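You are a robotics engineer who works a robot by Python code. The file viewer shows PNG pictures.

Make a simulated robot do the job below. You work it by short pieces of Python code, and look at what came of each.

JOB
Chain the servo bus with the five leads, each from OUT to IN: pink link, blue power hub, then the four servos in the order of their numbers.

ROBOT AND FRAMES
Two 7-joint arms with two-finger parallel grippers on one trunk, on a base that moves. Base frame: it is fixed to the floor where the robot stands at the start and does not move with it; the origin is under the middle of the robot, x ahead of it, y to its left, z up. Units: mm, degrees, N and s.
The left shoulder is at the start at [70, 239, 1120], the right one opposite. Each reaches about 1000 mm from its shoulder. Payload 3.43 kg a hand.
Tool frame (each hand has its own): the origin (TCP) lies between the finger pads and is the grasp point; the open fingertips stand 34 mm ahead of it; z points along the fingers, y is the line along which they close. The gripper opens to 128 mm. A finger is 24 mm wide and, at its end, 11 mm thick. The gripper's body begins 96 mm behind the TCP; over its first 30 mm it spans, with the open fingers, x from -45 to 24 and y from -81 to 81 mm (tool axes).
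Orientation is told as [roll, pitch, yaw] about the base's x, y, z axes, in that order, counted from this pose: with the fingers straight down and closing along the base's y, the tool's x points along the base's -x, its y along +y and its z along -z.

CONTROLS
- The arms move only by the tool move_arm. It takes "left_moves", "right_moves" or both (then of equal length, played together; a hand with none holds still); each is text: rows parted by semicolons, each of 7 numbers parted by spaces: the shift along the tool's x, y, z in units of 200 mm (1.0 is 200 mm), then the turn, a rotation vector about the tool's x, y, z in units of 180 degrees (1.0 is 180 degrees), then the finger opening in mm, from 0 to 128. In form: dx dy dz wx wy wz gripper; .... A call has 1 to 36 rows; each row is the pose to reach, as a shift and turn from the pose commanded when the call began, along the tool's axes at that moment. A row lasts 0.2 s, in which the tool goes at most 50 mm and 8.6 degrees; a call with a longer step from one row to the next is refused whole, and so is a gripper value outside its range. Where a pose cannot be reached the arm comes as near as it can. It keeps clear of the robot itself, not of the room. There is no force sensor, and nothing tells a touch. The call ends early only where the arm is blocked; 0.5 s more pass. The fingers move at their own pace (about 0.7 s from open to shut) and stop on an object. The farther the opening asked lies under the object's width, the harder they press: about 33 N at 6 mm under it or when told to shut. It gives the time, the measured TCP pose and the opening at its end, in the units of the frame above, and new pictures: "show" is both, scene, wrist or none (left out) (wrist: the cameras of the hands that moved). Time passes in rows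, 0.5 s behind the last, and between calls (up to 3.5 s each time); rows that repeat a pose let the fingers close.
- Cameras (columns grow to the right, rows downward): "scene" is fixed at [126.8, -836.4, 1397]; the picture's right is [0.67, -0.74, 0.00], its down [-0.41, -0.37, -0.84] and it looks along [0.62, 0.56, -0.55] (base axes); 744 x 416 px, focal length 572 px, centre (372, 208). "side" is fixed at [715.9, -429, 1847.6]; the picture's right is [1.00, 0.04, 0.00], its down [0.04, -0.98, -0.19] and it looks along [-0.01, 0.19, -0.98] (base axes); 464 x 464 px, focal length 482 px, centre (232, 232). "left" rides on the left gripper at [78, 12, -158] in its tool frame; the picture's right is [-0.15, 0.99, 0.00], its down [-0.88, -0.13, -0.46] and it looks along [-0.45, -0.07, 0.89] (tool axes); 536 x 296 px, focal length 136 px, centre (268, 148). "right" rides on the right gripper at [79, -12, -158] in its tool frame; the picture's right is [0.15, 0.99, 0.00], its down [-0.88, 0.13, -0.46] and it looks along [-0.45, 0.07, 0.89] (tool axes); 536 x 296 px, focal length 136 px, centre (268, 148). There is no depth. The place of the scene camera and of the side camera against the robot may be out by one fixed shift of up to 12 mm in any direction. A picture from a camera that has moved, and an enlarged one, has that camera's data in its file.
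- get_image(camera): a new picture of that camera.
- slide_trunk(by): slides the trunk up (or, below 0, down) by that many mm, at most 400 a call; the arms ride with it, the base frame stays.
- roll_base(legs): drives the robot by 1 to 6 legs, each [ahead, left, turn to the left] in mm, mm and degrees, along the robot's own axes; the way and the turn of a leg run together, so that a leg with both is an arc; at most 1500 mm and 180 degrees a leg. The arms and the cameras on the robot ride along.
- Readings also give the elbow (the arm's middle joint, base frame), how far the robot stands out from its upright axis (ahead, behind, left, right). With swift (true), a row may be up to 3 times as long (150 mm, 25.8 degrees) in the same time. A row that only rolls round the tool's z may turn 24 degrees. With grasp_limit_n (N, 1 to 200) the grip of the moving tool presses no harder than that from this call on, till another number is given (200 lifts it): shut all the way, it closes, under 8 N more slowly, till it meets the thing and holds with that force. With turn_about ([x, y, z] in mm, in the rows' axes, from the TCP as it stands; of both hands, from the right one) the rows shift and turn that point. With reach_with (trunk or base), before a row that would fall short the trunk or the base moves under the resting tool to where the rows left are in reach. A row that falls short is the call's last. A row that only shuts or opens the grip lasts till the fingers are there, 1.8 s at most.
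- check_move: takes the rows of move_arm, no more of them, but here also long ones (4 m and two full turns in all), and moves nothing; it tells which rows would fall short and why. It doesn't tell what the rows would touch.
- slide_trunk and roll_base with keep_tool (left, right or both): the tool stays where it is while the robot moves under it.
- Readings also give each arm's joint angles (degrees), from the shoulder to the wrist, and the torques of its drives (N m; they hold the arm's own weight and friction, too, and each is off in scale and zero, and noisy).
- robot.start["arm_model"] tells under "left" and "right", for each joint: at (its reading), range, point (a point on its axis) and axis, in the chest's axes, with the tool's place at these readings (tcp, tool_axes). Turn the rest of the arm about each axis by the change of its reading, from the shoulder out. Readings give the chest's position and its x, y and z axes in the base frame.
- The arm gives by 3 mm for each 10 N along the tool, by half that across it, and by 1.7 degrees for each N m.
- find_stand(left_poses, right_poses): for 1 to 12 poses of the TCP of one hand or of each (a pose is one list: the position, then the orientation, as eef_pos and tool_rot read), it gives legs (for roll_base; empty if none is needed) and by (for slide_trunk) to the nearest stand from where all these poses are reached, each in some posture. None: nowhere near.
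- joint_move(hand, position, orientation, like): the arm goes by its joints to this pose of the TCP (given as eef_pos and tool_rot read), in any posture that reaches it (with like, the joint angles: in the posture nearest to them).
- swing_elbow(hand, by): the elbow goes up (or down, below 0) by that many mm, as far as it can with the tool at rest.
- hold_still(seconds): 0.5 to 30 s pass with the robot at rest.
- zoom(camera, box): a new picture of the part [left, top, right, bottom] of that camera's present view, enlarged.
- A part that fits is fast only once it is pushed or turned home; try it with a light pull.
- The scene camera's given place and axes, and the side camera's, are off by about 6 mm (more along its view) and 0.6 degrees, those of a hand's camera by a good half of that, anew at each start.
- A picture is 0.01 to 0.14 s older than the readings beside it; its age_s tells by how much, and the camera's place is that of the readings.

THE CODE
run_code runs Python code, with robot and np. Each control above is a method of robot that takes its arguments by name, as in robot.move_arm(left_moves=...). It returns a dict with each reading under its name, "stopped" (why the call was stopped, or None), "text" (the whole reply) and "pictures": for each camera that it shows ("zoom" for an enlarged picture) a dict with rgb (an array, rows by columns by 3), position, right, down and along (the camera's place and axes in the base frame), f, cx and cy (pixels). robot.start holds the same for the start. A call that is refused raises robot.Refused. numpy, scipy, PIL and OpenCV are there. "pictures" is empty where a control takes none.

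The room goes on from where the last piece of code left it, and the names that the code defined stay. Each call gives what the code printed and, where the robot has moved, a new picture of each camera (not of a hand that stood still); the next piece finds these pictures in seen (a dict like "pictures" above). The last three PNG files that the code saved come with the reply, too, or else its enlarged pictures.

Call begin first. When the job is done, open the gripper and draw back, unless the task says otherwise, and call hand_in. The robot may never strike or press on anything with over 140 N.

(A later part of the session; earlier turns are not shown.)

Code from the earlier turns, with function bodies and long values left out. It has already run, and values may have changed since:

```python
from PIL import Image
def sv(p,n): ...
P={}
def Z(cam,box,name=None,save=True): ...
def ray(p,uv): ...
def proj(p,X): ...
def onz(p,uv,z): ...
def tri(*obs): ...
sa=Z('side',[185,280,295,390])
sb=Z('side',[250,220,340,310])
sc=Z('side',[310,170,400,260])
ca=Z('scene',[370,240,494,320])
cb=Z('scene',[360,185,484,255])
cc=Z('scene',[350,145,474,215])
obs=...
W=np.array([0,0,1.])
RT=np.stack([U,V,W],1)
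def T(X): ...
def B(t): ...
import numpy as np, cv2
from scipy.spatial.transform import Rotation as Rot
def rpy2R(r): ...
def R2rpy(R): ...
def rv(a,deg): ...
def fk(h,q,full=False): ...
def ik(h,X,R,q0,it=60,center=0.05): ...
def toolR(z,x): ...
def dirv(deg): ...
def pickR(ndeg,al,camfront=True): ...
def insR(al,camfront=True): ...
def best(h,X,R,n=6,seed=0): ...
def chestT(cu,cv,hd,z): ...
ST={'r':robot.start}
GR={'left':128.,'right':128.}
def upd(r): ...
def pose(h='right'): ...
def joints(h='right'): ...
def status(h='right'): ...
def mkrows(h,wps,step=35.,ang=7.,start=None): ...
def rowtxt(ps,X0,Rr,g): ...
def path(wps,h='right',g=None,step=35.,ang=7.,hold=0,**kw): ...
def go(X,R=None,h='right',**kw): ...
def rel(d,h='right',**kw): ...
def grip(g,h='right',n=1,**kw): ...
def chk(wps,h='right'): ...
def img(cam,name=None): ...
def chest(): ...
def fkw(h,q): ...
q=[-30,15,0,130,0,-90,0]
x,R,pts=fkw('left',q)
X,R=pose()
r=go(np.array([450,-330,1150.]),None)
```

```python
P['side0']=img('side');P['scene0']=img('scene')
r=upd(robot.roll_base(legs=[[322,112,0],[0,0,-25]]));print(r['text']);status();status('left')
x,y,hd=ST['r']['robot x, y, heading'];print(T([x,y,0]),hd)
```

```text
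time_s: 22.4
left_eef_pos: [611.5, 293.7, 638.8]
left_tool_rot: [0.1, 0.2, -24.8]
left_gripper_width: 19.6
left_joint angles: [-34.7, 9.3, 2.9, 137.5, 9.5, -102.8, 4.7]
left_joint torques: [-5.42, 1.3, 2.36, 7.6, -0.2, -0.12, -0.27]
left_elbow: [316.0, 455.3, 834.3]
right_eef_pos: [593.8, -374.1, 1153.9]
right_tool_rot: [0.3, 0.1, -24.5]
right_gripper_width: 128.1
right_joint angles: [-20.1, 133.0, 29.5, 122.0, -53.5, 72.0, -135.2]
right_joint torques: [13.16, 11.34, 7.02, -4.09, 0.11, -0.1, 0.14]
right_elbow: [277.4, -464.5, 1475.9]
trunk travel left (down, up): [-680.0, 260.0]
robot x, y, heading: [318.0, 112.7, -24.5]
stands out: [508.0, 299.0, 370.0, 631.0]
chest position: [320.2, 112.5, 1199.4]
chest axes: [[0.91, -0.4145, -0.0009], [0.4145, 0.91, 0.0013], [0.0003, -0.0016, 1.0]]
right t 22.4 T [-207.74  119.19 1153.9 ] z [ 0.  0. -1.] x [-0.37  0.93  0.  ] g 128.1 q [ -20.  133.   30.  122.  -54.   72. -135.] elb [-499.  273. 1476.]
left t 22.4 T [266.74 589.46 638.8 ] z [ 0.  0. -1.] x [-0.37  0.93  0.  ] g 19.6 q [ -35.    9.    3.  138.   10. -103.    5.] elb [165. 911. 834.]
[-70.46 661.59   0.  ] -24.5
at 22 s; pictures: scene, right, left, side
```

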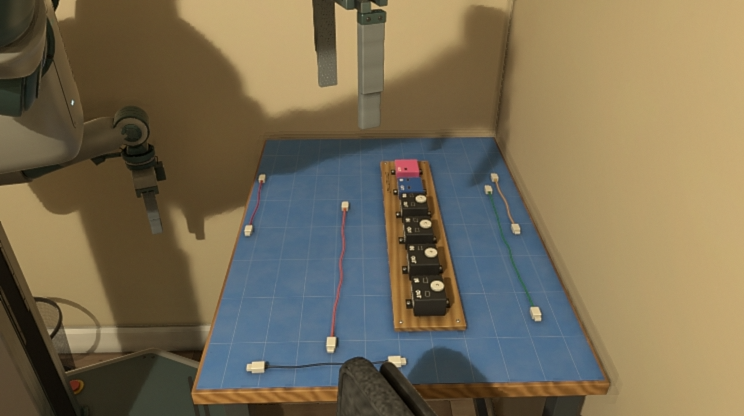

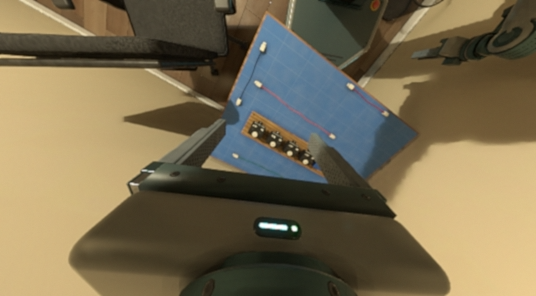

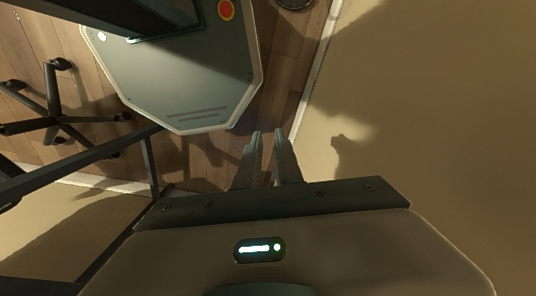

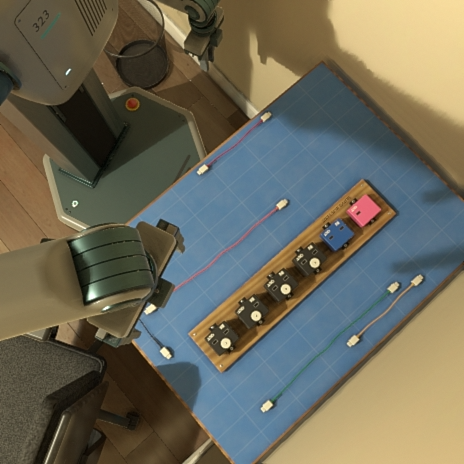

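```python
def ikw(X,R,q0=None,h='right',**kw):
    c,Rc=chest();return ik(h,Rc.T@(X-c),Rc.T@R,joints(h) if q0 is None else q0,**kw)
def bestw(X,R,h='right',n=10):
    c,Rc=chest();o=best(h,Rc.T@(X-c),Rc.T@R,n=n);res=[]
    for mg,q in o:
        if all(np.abs(q-r[1]).max()>25 for r in res): res.append((mg,q))
    for mg,q in res: print('   mg',round(mg),q.round(),'elb',T(fkw(h,q)[2][3]).round())
    return res
for nm,X,R in [('insL',B([227,20,815]),insR(45)),('insA',B([54,20,835]),insR(45)),('insB',B([-32,20,835]),insR(45)),('insD',B([-205,20,835]),insR(45)),('pur',B([210,316,777]),pickR(0,45)),('org',B([96,129,777]),pickR(0,45)),('grn',B([150,-175,777]),pickR(-10,45)),('blk',B([-302,70,777]),pickR(-90,45))]:
    print(nm);bestw(X,R)
chk([(B([100,80,950]),insR(45)),(B([200,40,860]),insR(45))])
```

```text
insL
   mg 22 [  82.   -1. -115.   81. -137.   83.  -61.] elb [ -72.  133. 1130.]
   mg 10 [ 34. -13. -40.  81. -27. -92.  57.] elb [-65. 318. 872.]
   mg 6 [  31.  -17.  -33.   81.  146.   89. -129.] elb [-47. 349. 867.]
insA
   mg 18 [ 20.  -5. -24. 110. -28. -96.  36.] elb [-156.  369.  809.]
   mg 17 [  82.   22. -113.  110. -147.   91.  -58.] elb [-241.   87. 1133.]
   mg 8 [  22.   -1.  -29.  110.  156.   99. -139.] elb [-178.  345.  813.]
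insB
   mg 19 [ 13.  -4. -13. 120. -25. -94.  25.] elb [-185.  403.  792.]
   mg 9 [  75.   36. -106.  120. -155.   94.  -65.] elb [-344.  100. 1099.]
   mg 1 [  17.    9.  -25.  120.  163.  100. -140.] elb [-255.  346.  803.]
insD
   mg 13 [  4.  10.   5. 131.  -5. -94.  18.] elb [-311.  421.  782.]
pur
   mg 24 [  66.   18. -110.  120.   19.  -49. -122.] elb [-223.  122. 1020.]
   mg 17 [  2.  -6. -33. 120.  21. -87. 149.] elb [-189.  497.  777.]
   mg 12 [  27.   16.  -65.  120. -152.   69.    9.] elb [-275.  286.  834.]
org
   mg 34 [  61.   42.  -93.  110. -123.   32.    7.] elb [-397.  136. 1035.]
   mg 34 [  36.   37.  -58.  110. -121.   53.  -13.] elb [-398.  213.  920.]
   mg 28 [  80.   38. -119.  110.   39.  -18. -144.] elb [-357.   98. 1121.]
   mg 16 [  87.   33. -131.  110.   15.  -14. -114.] elb [-327.   87. 1161.]
   mg 4 [  93.   28. -142.  110.  160.   14.  107.] elb [-288.   81. 1199.]
grn
   mg 34 [ 72.  17. -97.  36. -48.  39. -65.] elb [-203.  107. 1066.]
   mg 34 [ 60.  13. -52.  36. -94.  53. -58.] elb [-195.  133. 1008.]
   mg 2 [ 64. -14.  70.  36. 162.  73. -91.] elb [ -52.  179. 1028.]
blk
   mg 11 [ 11.  71. -52. 133.   2. -73. -87.] elb [-615.  315. 1045.]
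right hand would fall short: row 3, 4, 5, 6 (row 3: joint 1, 2 at its end (1 is at the shoulder); short by 47.0 mm and 6.0 degrees; another posture of the arm reaches the last pose; with reach_with the robot looks for a place from which the rows are in reach)
at 22 s; pictures: scene, side
```

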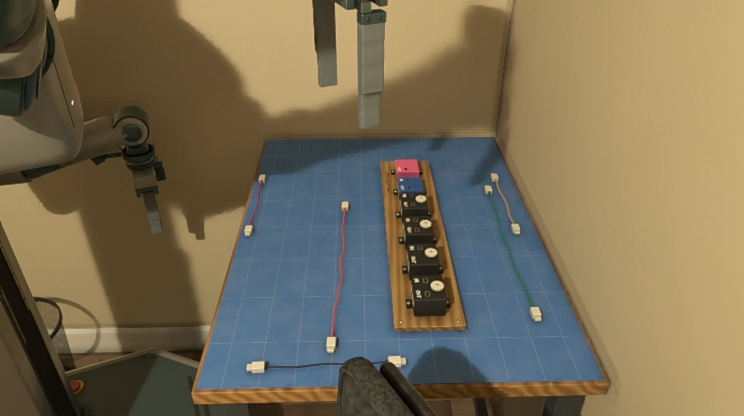

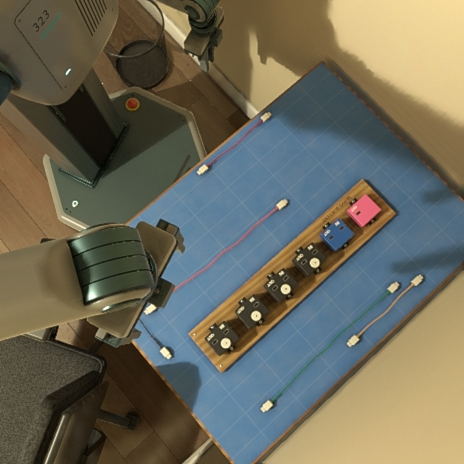

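```python
def bestz(X,R,dz,h='right',n=10,top=3):
    c,Rc=chest();c=c+[0,0,dz];o=best(h,Rc.T@(X-c),Rc.T@R,n=n);res=[]
    for mg,q in o:
        if all(np.abs(q-r[1]).max()>30 for r in res): res.append((mg,q))
    for mg,q in res[:top]: print('   mg',round(mg),q.round(),'elb',T(fkw(h,q)[2][3]+[0,0,dz]).round())
for dz in (120,200):
  print('dz',dz)
  for nm,X,R in [('insL',B([227,20,815]),insR(45)),('insA',B([54,20,835]),insR(45)),('insD',B([-205,20,835]),insR(45)),('pur',B([210,316,777]),pickR(0,45)),('org',B([96,129,777]),pickR(0,45)),('blk',B([-302,70,777]),pickR(-90,45))]:
    print(nm);bestz(X,R,dz)
```

```text
dz 120
insL
   mg 18 [  70.   -5. -118.   66. -146.   75.  -61.] elb [ -59.  169. 1161.]
   mg 11 [ 30. -12. -41.  66. -29. -77.  67.] elb [-76. 338. 975.]
   mg 6 [  27.  -17.  -32.   66.  143.   74. -119.] elb [-59. 368. 971.]
insA
   mg 22 [ 14.  -1. -28.  98. -28. -81.  47.] elb [-197.  395.  912.]
   mg 9 [  16.    3.  -32.   98.  155.   83. -128.] elb [-215.  373.  916.]
   mg 7 [  70.   20. -115.   98. -157.   84.  -57.] elb [-230.  110. 1168.]
insD
   mg 26 [ -4.  10.   2. 118.  -7. -72.  24.] elb [-337.  480.  897.]
pur
   mg 39 [  51.   19. -107.  105.   12.  -40. -131.] elb [-247.  177. 1049.]
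   mg 19 [ -3.  -4. -31. 105.  23. -69. 140.] elb [-221.  520.  893.]
   mg 10 [  12.   12.  -55.  105. -154.   57.  -13.] elb [-285.  388.  909.]
org
   mg 43 [  28.   31.  -57.   95. -121.   44.  -28.] elb [-380.  257.  992.]
   mg 28 [  67.   33. -119.   95.   24.  -10. -136.] elb [-331.  117. 1160.]
   mg 26 [ 21.  27. -45.  95.  57. -52. 146.] elb [-364.  296.  961.]
blk
   mg 28 [  6.  62. -55. 116. -10. -64. -84.] elb [-587.  335. 1096.]
dz 200
insL
   mg 14 [  61.   -9. -120.   50. -150.   66.  -62.] elb [ -43.  213. 1184.]
   mg 8 [ 30. -15. -40.  50. -34. -65.  75.] elb [ -61.  346. 1060.]
   mg 4 [  27.  -19.  -28.   50.  136.   61. -110.] elb [ -46.  372. 1058.]
insA
   mg 23 [ 12.  -0. -28.  87. -30. -70.  55.] elb [-205.  404.  988.]
   mg 11 [  14.    3.  -34.   87.  153.   72. -121.] elb [-220.  384.  992.]
   mg 2 [  64.   16. -118.   87. -162.   78.  -54.] elb [-213.  133. 1202.]
insD
   mg 32 [ -7.   9.   1. 106. -10. -59.  27.] elb [-332.  499.  976.]
pur
   mg 39 [  45.   16. -108.   92.    5.  -30. -129.] elb [-238.  207. 1097.]
   mg 20 [ -3.  -3. -32.  92.  27. -56. 134.] elb [-228.  516.  972.]
   mg 13 [   6.    7.  -48.   92. -151.   48.  -28.] elb [-270.  438.  977.]
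org
   mg 49 [  25.   27.  -59.   81. -115.   37.  -41.] elb [-356.  275. 1052.]
   mg 35 [ 23.  26. -53.  81.  64. -40. 137.] elb [-352.  290. 1042.]
   mg 30 [  58.   28. -117.   81.   18.   -4. -135.] elb [-310.  143. 1183.]
blk
   mg 41 [  5.  55. -58. 103. -17. -56. -80.] elb [-560.  347. 1133.]
at 22 s; pictures: none, as the robot has not moved
```

```python
r=upd(robot.slide_trunk(by=160));status()
X,R=B([-20,80,1080]),insR(45)
q,e,mg=ikw(X,R,[14,5,-28,98,-28,-81,47]);print(q,e,mg)
r=upd(robot.joint_move(hand='right',position=list(X),orientation=list(R2rpy(R)),like=list(q)));status()
r=go(B([0,60,900]),R,g=70);status()
```

```text
right t 25.1 T [-207.56  117.36 1311.7 ] z [-0.    0.01 -1.  ] x [-0.37  0.93  0.01] g 128.1 q [ -20.  133.   30.  122.  -54.   72. -135.] elb [-497.  276. 1635.]
[  16.69   -9.73  -18.21  132.76  -33.44 -110.33   17.12] 3.220677829605675e-13 4.674130522005598
Traceback (most recent call last):
  File "code16", line 5, in <module>
    r=upd(robot.joint_move(hand='right',position=list(X),orientation=list(R2rpy(R)),like=list(q)));status()
          ~~~~~~~~~~~~~~~~^^^^^^^^^^^^^^^^^^^^^^^^^^^^^^^^^^^^^^^^^^^^^^^^^^^^^^^^^^^^^^^^^^^^^^^
Refused: it found no way there; nothing moved
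at 25 s; pictures: scene, right, left, side
```

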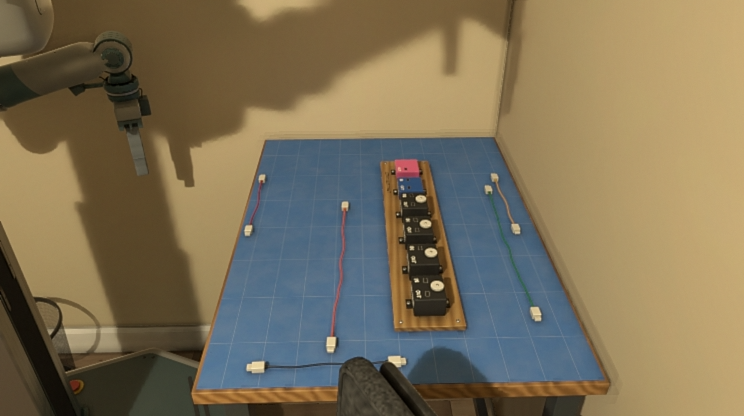

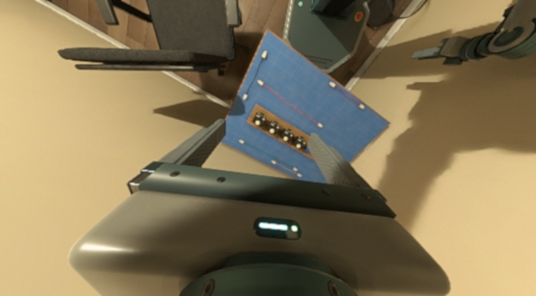

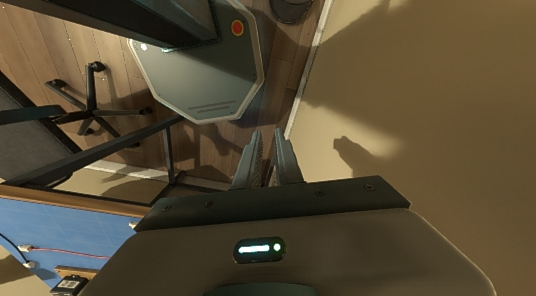

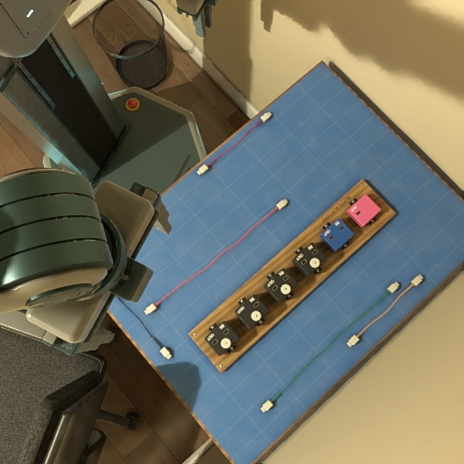

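```python
X,R=B([-20,80,980]),insR(45)
q1,e,mg=ikw(X,R,[14,5,-28,98,-28,-81,47]);print(q1,e,mg)
q0=joints()
def showjp(q0,q1,n=8,h='right'):
    for s in np.linspace(0,1,n+1):
        q=np.array(q0)+(np.array(q1)-q0)*s;x,r,pts=fkw(h,q);print(round(s,2),q.round(),'tcp',T(x).round(),'wr',T(pts[5]).round(),'elb',T(pts[3]).round())
showjp(q0,q1)
```

```text
[  8.85   1.01 -24.57 125.39 -27.01 -98.71  34.75] 9.19202942409425e-14 16.285538469472158
0.0 [ -20.  133.   30.  122.  -54.   72. -135.] tcp [-207.  121. 1315.] wr [-208.  121. 1551.] elb [-497.  274. 1636.]
0.12 [ -17.  117.   23.  122.  -50.   51. -114.] tcp [-179.   88. 1303.] wr [-306.  101. 1502.] elb [-584.  288. 1546.]
0.25 [-13. 100.  16. 123. -47.  29. -93.] tcp [-170.   40. 1316.] wr [-373.   96. 1423.] elb [-637.  307. 1435.]
0.38 [ -9.  84.   9. 123. -44.   8. -71.] tcp [-195.  -15. 1324.] wr [-399.  102. 1330.] elb [-652.  327. 1312.]
0.5 [ -6.  67.   2. 124. -40. -13. -50.] tcp [-237.  -61. 1293.] wr [-381.  117. 1237.] elb [-626.  346. 1192.]
0.62 [ -2.  51.  -4. 124. -37. -35. -29.] tcp [-261.  -83. 1215.] wr [-322.  138. 1161.] elb [-562.  364. 1085.]
0.75 [  2.  34. -11. 125. -34. -56.  -8.] tcp [-234.  -70. 1111.] wr [-232.  166. 1115.] elb [-467.  381. 1003.]
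0.88 [  5.  18. -18. 125. -30. -77.  14.] tcp [-146.  -15. 1020.] wr [-125.  202. 1110.] elb [-351.  399.  953.]
1.0 [  9.   1. -25. 125. -27. -99.  35.] tcp [-20.  80. 980.] wr [ -20.  247. 1147.] elb [-224.  421.  941.]
at 25 s; pictures: none, as the robot has not moved
```

```python
def jm(q,h='right'):
    x,r,pts=fkw(h,q)
    return upd(robot.joint_move(hand=h,position=list(x),orientation=list(R2rpy(r)),like=[float(a) for a in q]))
for s in (0.25,0.55,0.78,1):
    jm(q0+(q1-q0)*s);status()
```

```text
right t 27.5 T [-171.03   38.95 1316.2 ] z [ 0.86 -0.24 -0.46] x [0.47 0.71 0.52] g 128.1 q [-13. 100.  16. 123. -48.  30. -92.] elb [-637.  307. 1432.]
Traceback (most recent call last):
  File "code18", line 6, in <module>
    jm(q0+(q1-q0)*s);status()
    ~~^^^^^^^^^^^^^^
  File "code18", line 4, in jm
    return upd(robot.joint_move(hand=h,position=list(x),orientation=list(R2rpy(r)),like=[float(a) for a in q]))
               ~~~~~~~~~~~~~~~~^^^^^^^^^^^^^^^^^^^^^^^^^^^^^^^^^^^^^^^^^^^^^^^^^^^^^^^^^^^^^^^^^^^^^^^^^^^^^^^
Refused: it found no way there; nothing moved
at 28 s; pictures: scene, right, side
```

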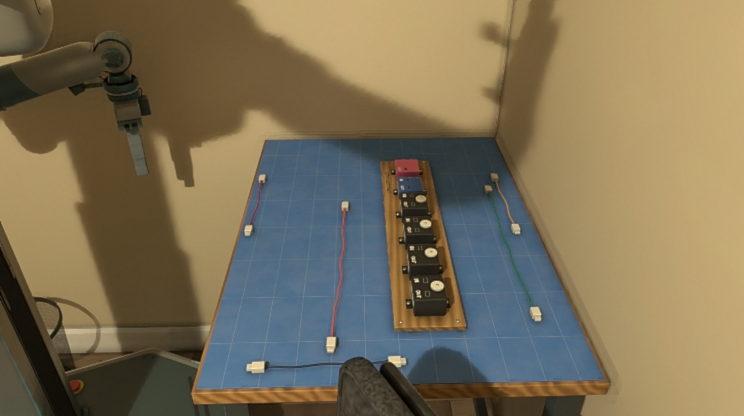

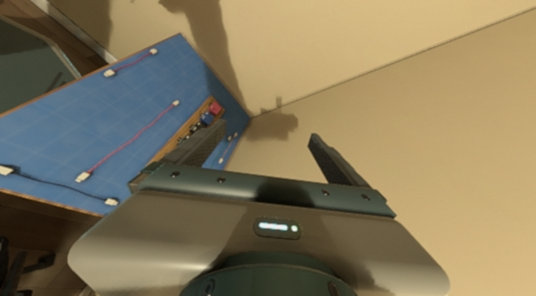

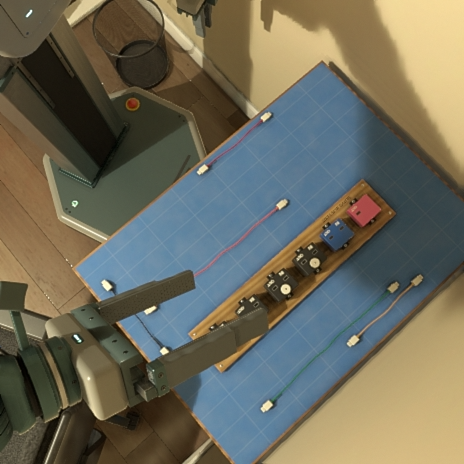

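```python
wps=[fkw('right',q0+(q1-q0)*s)[:2] for s in np.linspace(0.3,1,15)]
chk(wps)
chk([(B([-20,80,980]),insR(45))])
print(ST['r']['text'])
```

```text
right hand would fall short: row 10, 11, 12, 13 (row 10: joint 5 at its end (1 is at the shoulder); short by 8.0 mm and 53.0 degrees; another posture of the arm reaches the last pose; with reach_with the robot looks for a place from which the rows are in reach)
right hand would fall short: row 4 (row 4: joint 1, 2 at its end (1 is at the shoulder); short by 94.0 mm and 24.0 degrees; another posture of the arm reaches the last pose; with reach_with the robot looks for a place from which the rows are in reach)
time_s: 27.5
left_eef_pos: [612.1, 294.0, 799.5]
left_tool_rot: [0.0, 0.2, -24.8]
left_gripper_width: 19.6
left_joint angles: [-34.8, 9.3, 3.0, 137.5, 9.7, -102.6, 4.6]
left_joint torques: [-6.04, 2.06, 1.14, 9.23, -0.29, -0.02, -0.43]
left_elbow: [317.2, 457.6, 990.7]
right_eef_pos: [675.8, -406.7, 1316.2]
right_tool_rot: [57.8, 31.2, -79.7]
right_gripper_width: 128.1
right_joint angles: [-12.6, 100.1, 16.2, 123.1, -47.5, 29.7, -91.6]
right_joint torques: [9.98, 18.42, 8.87, -0.76, 0.57, -0.98, 0.05]
right_elbow: [153.6, -535.0, 1432.1]
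trunk travel left (down, up): [-840.0, 100.0]
robot x, y, heading: [318.0, 112.7, -24.5]
stands out: [616.0, 299.0, 370.0, 742.0]
chest position: [320.3, 110.6, 1360.0]
chest axes: [[0.9102, -0.4142, -0.0011], [0.4142, 0.9102, 0.0013], [0.0004, -0.0016, 1.0]]
at 28 s; pictures: scene, side
```

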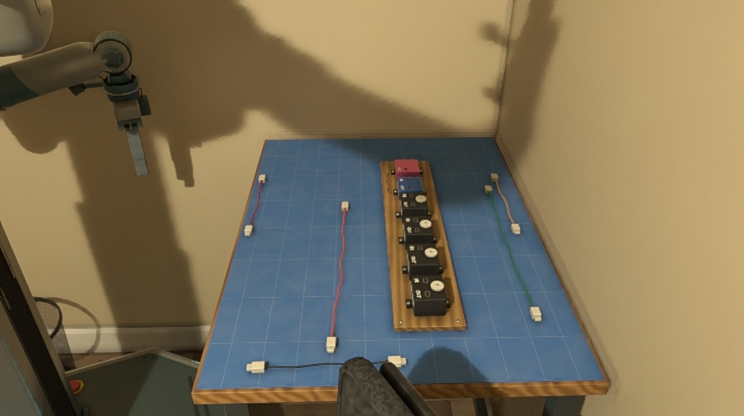

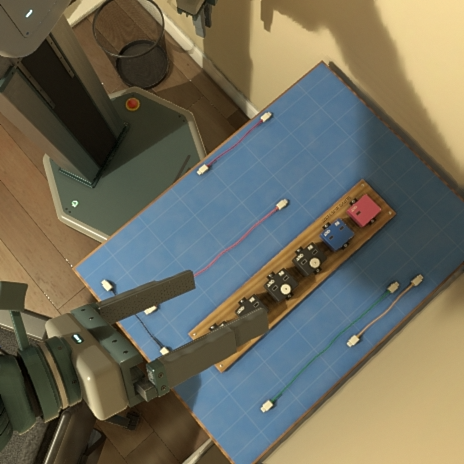

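```python
qa=joints()
qm=np.array([-8,70,-10,130,-40,-20,-50.])
showjp(qa,qm,3);showjp(qm,q1,3)
for q in (qm,q1):
    try: jm(q);status()
    except robot.Refused as e: print('ref',e)
```

```text
0.0 [-13. 100.  16. 123. -48.  30. -92.] tcp [-170.   42. 1320.] wr [-373.   98. 1428.] elb [-638.  308. 1436.]
0.33 [-11.  90.   7. 125. -45.  13. -78.] tcp [-174.   20. 1293.] wr [-387.  110. 1341.] elb [-652.  319. 1359.]
0.67 [-10.  80.  -1. 128. -42.  -3. -64.] tcp [-183.    2. 1256.] wr [-379.  134. 1259.] elb [-651.  334. 1282.]
1.0 [ -8.  70. -10. 130. -40. -20. -50.] tcp [-190.   -5. 1205.] wr [-350.  168. 1188.] elb [-634.  350. 1206.]
0.0 [ -8.  70. -10. 130. -40. -20. -50.] tcp [-190.   -5. 1205.] wr [-350.  168. 1188.] elb [-634.  350. 1206.]
0.33 [ -2.  47. -15. 128. -36. -46. -22.] tcp [-215.  -41. 1139.] wr [-271.  187. 1123.] elb [-545.  376. 1061.]
0.67 [  3.  24. -20. 127. -31. -72.   7.] tcp [-161.  -14. 1036.] wr [-152.  212. 1104.] elb [-399.  398.  967.]
1.0 [  9.   1. -25. 125. -27. -99.  35.] tcp [-21.  80. 981.] wr [ -21.  247. 1148.] elb [-225.  422.  942.]
right t 29.7 T [-191.56   -4.93 1205.7 ] z [ 0.67 -0.73  0.07] x [-0.38 -0.27  0.88] g 128.1 q [ -9.  70.  -9. 130. -39. -20. -51.] elb [-635.  350. 1204.]
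right t 34.5 T [-20.86  80.03 982.1 ] z [ 0.   -0.71 -0.71] x [-0.    0.71 -0.71] g 128.1 q [  8.  -0. -23. 126. -28. -98.  33.] elb [-216.  429.  942.]
at 35 s; pictures: scene, right, side
```

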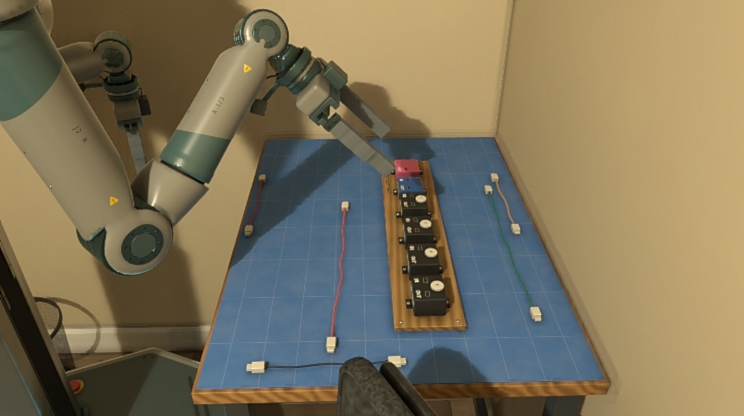

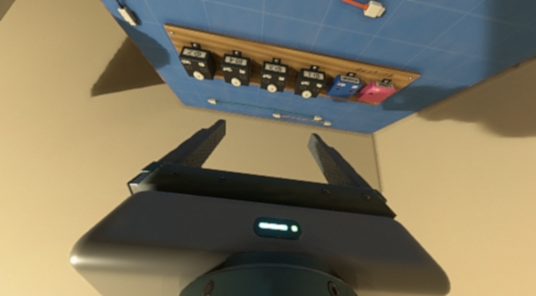

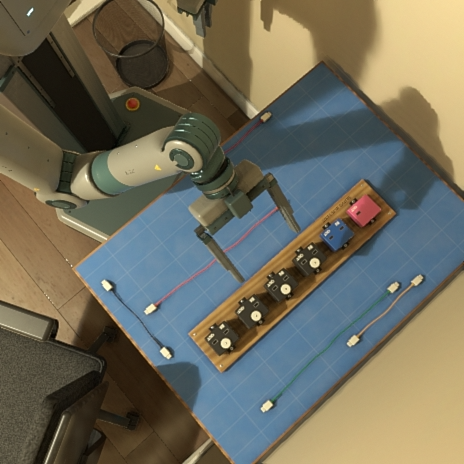

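```python
r=go(B([150,45,860]),insR(45),g=60);status()
def box(cam,X,zoom=6,p=None):
    p=p if p is not None else img(cam)
    h,w=p['rgb'].shape[:2];c=proj(p,X);bw,bh=int(np.ceil(w/zoom)),int(np.ceil(h/zoom))
    l=int(np.clip(round(c[0]-bw/2),0,w-bw));t=int(np.clip(round(c[1]-bh/2),0,h-bh))
    return [l,t,l+bw,t+bh]
def ZX(cam,X,name=None,zoom=6):
    p=Z(cam,box(cam,X,zoom),name);p['tool']=pose();p['cam']=cam;p['g']=ST['r']['right_gripper_width'];return p
X,R=pose()
ZX('right',B([160,0,783]),'a');ZX('scene',X+R[:,2]*20,'b');ZX('side',X+R[:,2]*20,'c')
```

```text
right t 36.6 T [149.09  48.2  858.7 ] z [-0.   -0.71 -0.71] x [-0.    0.71 -0.71] g 59.8 q [ 19.  -8. -36.  86. -33. -81.  57.] elb [-135.  387.  968.]
at 37 s; pictures: scene, right, side, a.png, b.png, c.png
```

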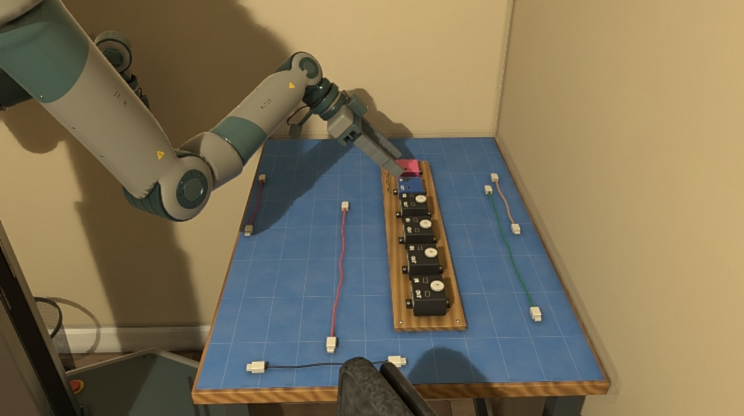

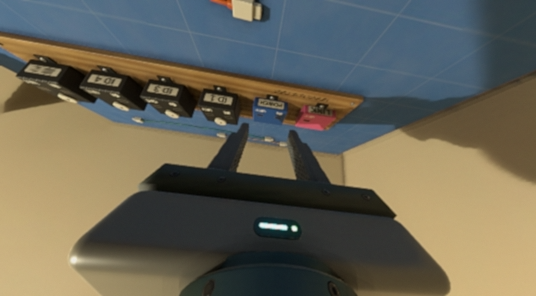

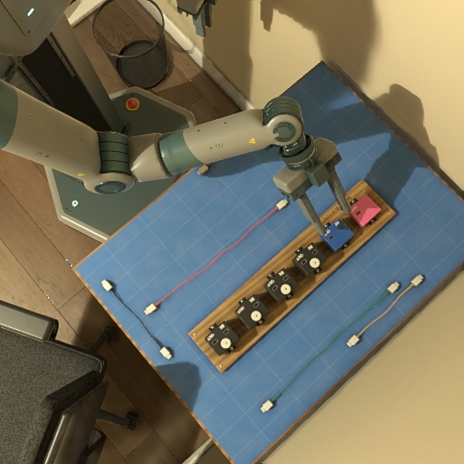

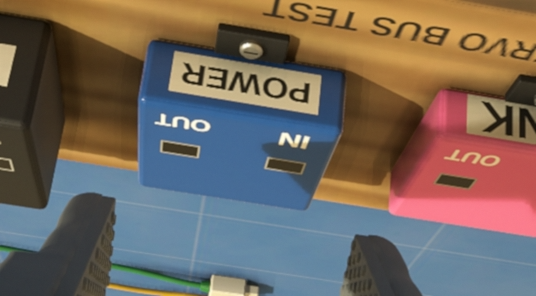

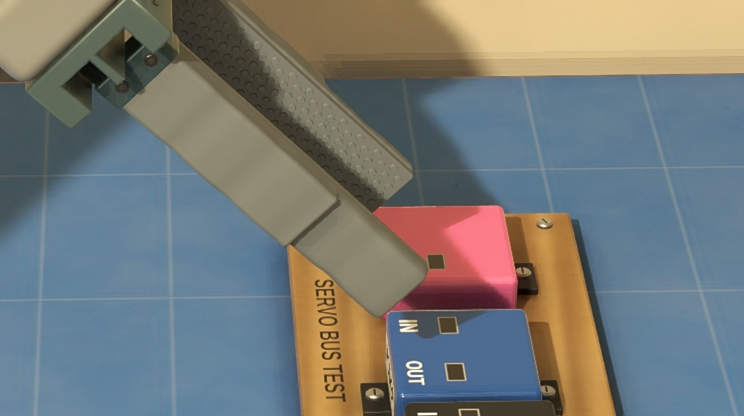

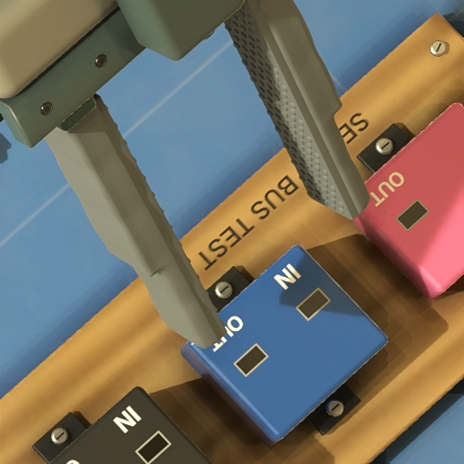

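```python
X0,Rr=pose();log=[]
def raw(d,g=None,n=1):
    d=np.asarray(d,float)
    return upd(robot.move_arm(right_moves='; '.join(' '.join('%.6f'%v for v in np.r_[d*(i+1)/n/200,0,0,0])+' %.1f'%GR['right'] for i in range(n))))
cum=np.zeros(3)
for d in ([0,0,-10],[0,0,10],[0,10,0],[0,-10,0],[0,1,0],[0,1,0],[0,1,0],[0,-1,0],[0,-1,0],[0,-1,0],[0,0,-1],[0,0,-1],[0,0,2]):
    raw(d);cum+=d;X,R=pose();p=img('right')
    print(cum,Rr.T@(X-X0)-cum,np.degrees(Rot.from_matrix(Rr.T@R).as_rotvec()),R.T@(p['position']-X),ST['r']['chest position'])
```

```text
[  0.   0. -10.] [-1.14  0.38  2.53] [-0.03  0.1   0.07] [  77.79  -11.63 -158.69] [320.5, 114.9, 1359.3]
[0. 0. 0.] [-1.5   0.97  1.77] [-0.2  0.1 -0. ] [  77.98  -10.98 -158.05] [323.0, 113.8, 1359.5]
[ 0. 10.  0.] [-1.44  0.5   0.84] [-0.  -0.1  0. ] [  77.28  -11.82 -158.42] [323.2, 114.2, 1359.5]
[0. 0. 0.] [-0.49 -0.62  0.63] [-0.13  0.1   0.07] [  77.    -10.32 -156.93] [322.5, 113.7, 1359.5]
[0. 1. 0.] [-1.44 -1.16  1.86] [-0.1  0.1 -0. ] [  77.84  -10.85 -159.58] [322.8, 113.9, 1359.5]
[0. 2. 0.] [-0.76  1.29  1.74] [-0.03  0.    0.07] [  76.92  -11.88 -157.81] [322.9, 114.0, 1359.5]
[0. 3. 0.] [-2.53  1.01  0.95] [0.07 0.1  0.07] [  78.18  -11.57 -155.67] [322.9, 114.0, 1359.5]
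[0. 2. 0.] [-1.3   1.79  1.28] [0.07 0.1  0.07] [  75.7   -11.69 -156.17] [322.8, 113.9, 1359.5]
[0. 1. 0.] [-1.84  1.58  0.28] [0.07 0.1  0.07] [  78.51  -11.87 -156.14] [322.9, 114.0, 1359.5]
[0. 0. 0.] [-1.02 -0.54  0.6 ] [0.07 0.1  0.07] [  76.94  -10.66 -157.26] [322.8, 113.9, 1359.5]
[ 0.  0. -1.] [-1.81  0.79  0.26] [0.07 0.1  0.07] [  77.44  -12.19 -155.5 ] [322.8, 113.9, 1359.5]
[ 0.  0. -2.] [-1.68  0.78  0.99] [0.07 0.1  0.07] [  77.41  -12.19 -155.33] [322.8, 113.9, 1359.5]
[0. 0. 0.] [-1.24  1.48  2.92] [0.07 0.1  0.07] [  77.68  -12.29 -160.67] [322.8, 113.9, 1359.5]
at 44 s; pictures: scene, side
```

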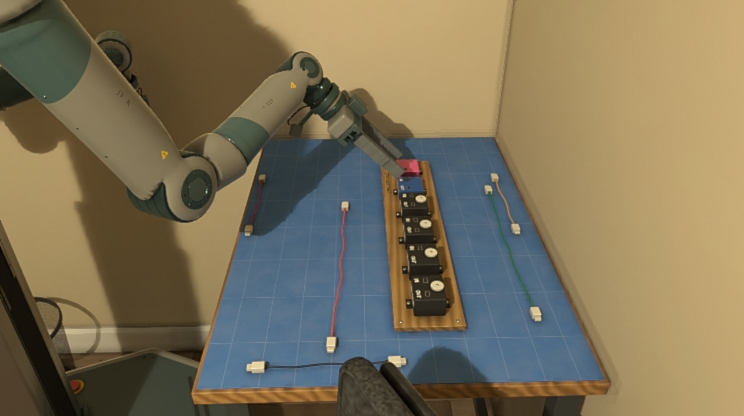

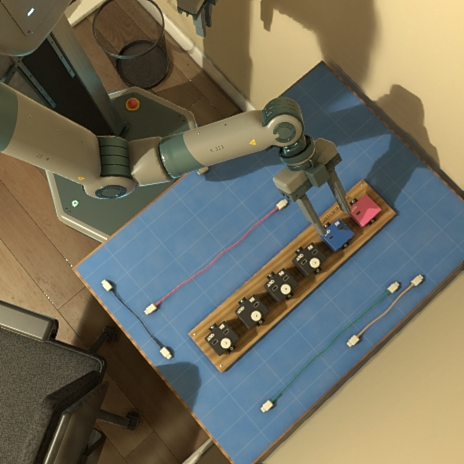

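```python
lib3=r'''
CMD={}
def meas(h='right'):
    r=ST['r'];return np.array(r[h+'_eef_pos'],float),rpy2R(r[h+'_tool_rot'])
def sync(h='right',k=1.):
    Xm,Rm=meas(h)
    if k>=1 or h not in CMD: CMD[h]=(Xm,Rm);return
    X,R=CMD[h];CMD[h]=(X+k*(Xm-X),R@Rot.from_rotvec(k*Rot.from_matrix(R.T@Rm).as_rotvec()).as_matrix())
def pose(h='right'): return CMD[h][0].copy(),CMD[h][1].copy()
def status(h='right'):
    r=ST['r'];X,R=pose(h);Xm,Rm=meas(h)
    print(h[0],'t',r['time_s'],'T',T(X),'err',(Xm-X)@RT,np.degrees(Rot.from_matrix(Rm@R.T).as_rotvec())@RT,'z',R[:,2]@RT,'g',r[h+'_gripper_width'],'q',joints(h).round(),'elb',T(r[h+'_elbow']).round())
def path(wps,h='right',g=None,step=35.,ang=7.,hold=0,k=0.15,**kw):
    if g is not None: GR[h]=g
    X0,Rr=pose(h);ps=mkrows(h,wps,step,ang);ps+=[ps[-1]]*hold
    while ps:
        c,ps=ps[:36],ps[36:]
        r=upd(robot.move_arm(**{h+'_moves':rowtxt(c,X0,Rr,GR[h])},**kw))
        if r.get('stopped'): 
            sync(h);raise RuntimeError('stopped: '+str(r['stopped']))
        X0,Rr=c[-1];CMD[h]=(X0,Rr)
        if np.linalg.norm(meas(h)[0]-X0)>12:
            print(r['text']);sync(h);raise RuntimeError('far from aim')
    if k: sync(h,k)
    return r
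def jm(q,h='right'):
    x,r,pts=fkw(h,q);return jmp(x,r,q,h)
def jmp(x,r,q,h='right'):
    res=upd(robot.joint_move(hand=h,position=[float(a) for a in x],orientation=[float(a) for a in R2rpy(r)],like=[float(a) for a in q]))
    sync(h);return res
def trunk(by):
    r=upd(robot.slide_trunk(by=by));sync('right');sync('left');return r
'''
open('lib3.py','w').write(lib3);exec(lib3)
sync('left');CMD['right']=(X0+Rr@np.array([-1.4,0.6,1.2]),Rr)
CAL=[]
def calshot(tgt,zoom=3):
    p=ZX('right',tgt,None,zoom);p['meas']=meas();CAL.append(p);return p
def yawR(R,d): return rv(W,d)@R
calshot(B([180,0,783]),4)
for t,R,tg in [([60,40,870],insR(55),[70,0,795]),([-30,30,870],insR(65),[-20,0,800]),([-160,40,865],insR(50),[-170,0,800]),([-120,30,870],yawR(insR(60),30),[-120,0,800]),([20,30,870],yawR(insR(60),40),[20,0,800]),([150,20,860],yawR(insR(60),40),[170,0,783])]:
    go(B(t),R);status();calshot(B(tg),3.5)
def mosaic(ims,name,cols=2):
    h=max(i.shape[0] for i in ims);w=max(i.shape[1] for i in ims);rows=(len(ims)+cols-1)//cols
    M=np.zeros((rows*h,cols*w,3),np.uint8)
    for k,i in enumerate(ims): M[k//cols*h:k//cols*h+i.shape[0],k%cols*w:k%cols*w+i.shape[1]]=i
    Image.fromarray(M).save(name)
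mosaic([p['rgb'] for p in CAL],'a.png')
```

```text
r t 45.0 T [ 60.07  39.81 870.25] err [ 0.4  -1.06  1.45] [-0.   -0.21 -0.23] z [ 0.   -0.57 -0.82] g 59.8 q [ 17.   0. -29.  99. -18. -91.  48.] elb [-197.  369.  959.]
r t 46.2 T [-29.96  29.62 870.09] err [ 0.22 -2.13  0.51] [-0.09 -0.15 -0.04] z [ 0.   -0.42 -0.91] g 59.8 q [ 16.   7. -20. 105.  -4. -99.  40.] elb [-249.  352.  959.]
r t 48.4 T [-160.15   39.77  864.97] err [-0.83 -1.31 -0.17] [ 0.09  0.07 -0.17] z [-0.   -0.64 -0.77] g 59.8 q [ -0.  20. -15. 118.  -7. -82.  42.] elb [-382.  428.  954.]
r t 50.3 T [-119.79   29.9   869.89] err [ 1.17 -0.55 -0.6 ] [-0.11 -0.15  0.1 ] z [ 0.25 -0.43 -0.87] g 59.8 q [  8.  30. -19. 114.  22. -80.  20.] elb [-421.  355.  991.]
r t 51.7 T [ 19.85  30.41 870.11] err [-0.84  2.33  0.6 ] [-0.11  0.   -0.24] z [ 0.32 -0.38 -0.87] g 59.8 q [ 19.  19. -30. 106.  19. -83.  16.] elb [-320.  314.  985.]
r t 53.1 T [149.88  20.15 860.19] err [-0.68  0.83  1.11] [-0.03  0.17 -0.2 ] z [ 0.32 -0.38 -0.87] g 59.8 q [ 28.   6. -36.  89.  11. -79.  19.] elb [-204.  297.  989.]
at 53 s; pictures: scene, right, side, a.png
```

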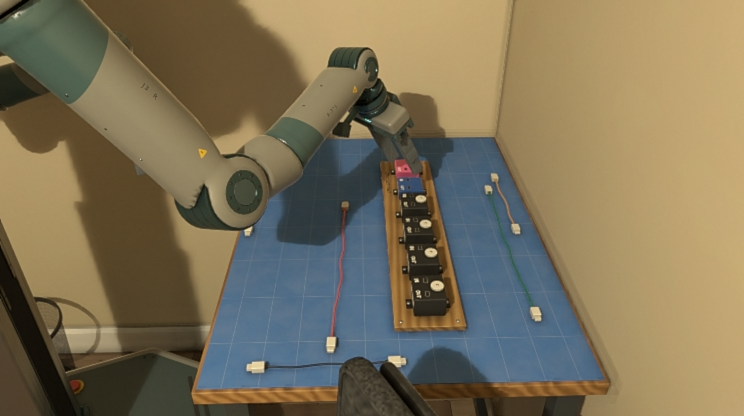

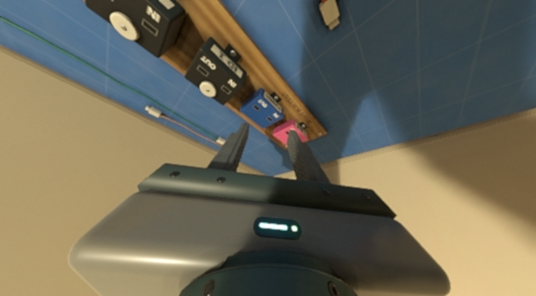

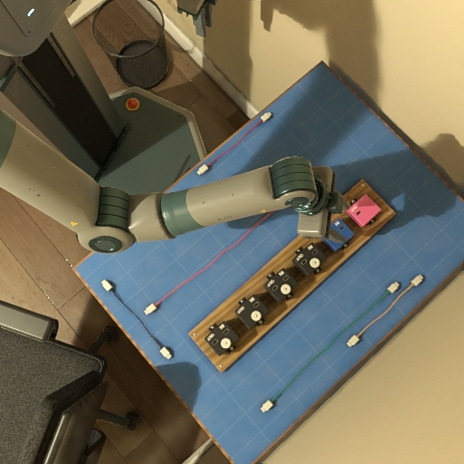

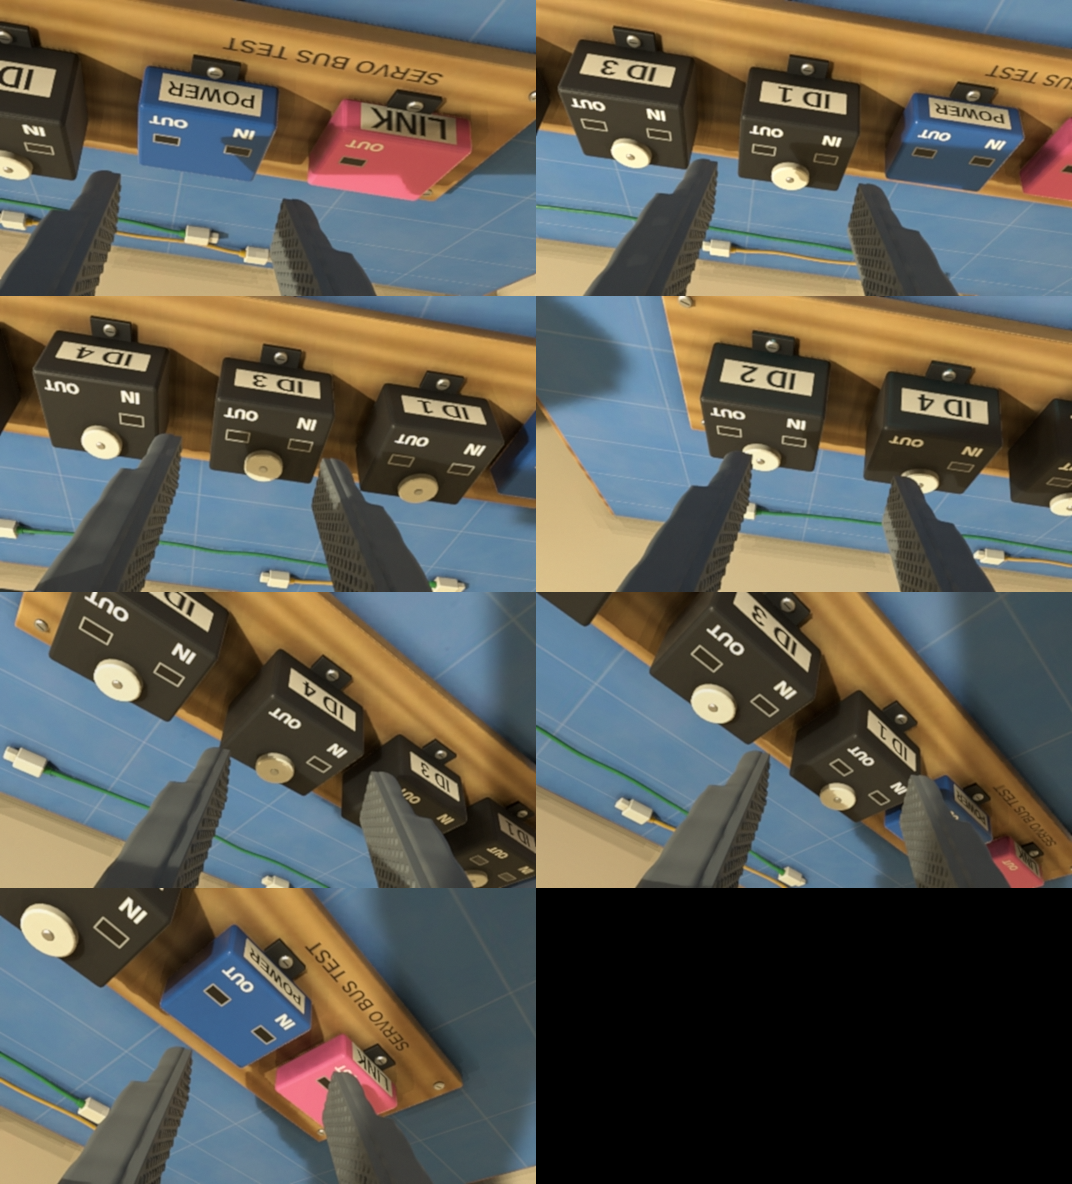

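```python
for t,R,tg in [([120,30,870],yawR(insR(80),60),[130,0,790]),([0,10,880],pickR(-10,30),[20,0,800]),([130,10,870],pickR(-10,30),[170,0,785])]:
    print(ikw(B(t),R))
chk([(B([120,30,880]),yawR(insR(80),60)),(B([60,30,900]),toolR(-W,dirv(60))),(B([0,10,900]),pickR(0,30))])
chk([(B([120,30,880]),yawR(insR(80),20)),(B([60,30,900]),toolR(-W,dirv(60))),(B([0,10,900]),pickR(0,30))])
PT={k:T(tri(*v)[0]) for k,v in obs.items() if not k.startswith('scr')}
def warp(p,c,half=14,res=8.):
    n=int(2*half*res);a=(np.arange(n)-(n-1)/2)/res
    uu,vv=np.meshgrid(a,-a)
    X=B(np.stack([c[0]+uu,c[1]+vv,np.full_like(uu,c[2])],-1))
    m=proj(p,X).astype(np.float32)-0.5
    return cv2.remap(p['rgb'],m[...,0],m[...,1],cv2.INTER_CUBIC)
ims=[]
for p in [sa,sb,sc,ca,cb,cc]+CAL:
    for k,c in PT.items():
        uv=proj(p,B(c));h,w=p['rgb'].shape[:2]
        if 25<uv[0]<w-25 and 20<uv[1]<h-20: ims.append(warp(p,c,14,5.))
mosaic(ims,'a.png',8)
```

```text
(array([ 54.8 ,  19.11, -72.25,  80.08,  53.76, -78.98,  18.26]), np.float64(5.300576688529982e-13), np.float64(36.019793203051364))
(array([ 20.68,   9.7 ,  -5.09,  94.43,  35.28, -94.17, 133.99]), np.float64(3.7490246634555793e-13), np.float64(20.82822975927931))
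(array([ 27.13,  -2.24,  -9.56,  82.19,  24.42, -88.3 , 135.63]), np.float64(5.797603772004907e-13), np.float64(20.756443588508258))
every row is in reach
every row is in reach
at 53 s; pictures: scene, side, a.png
```

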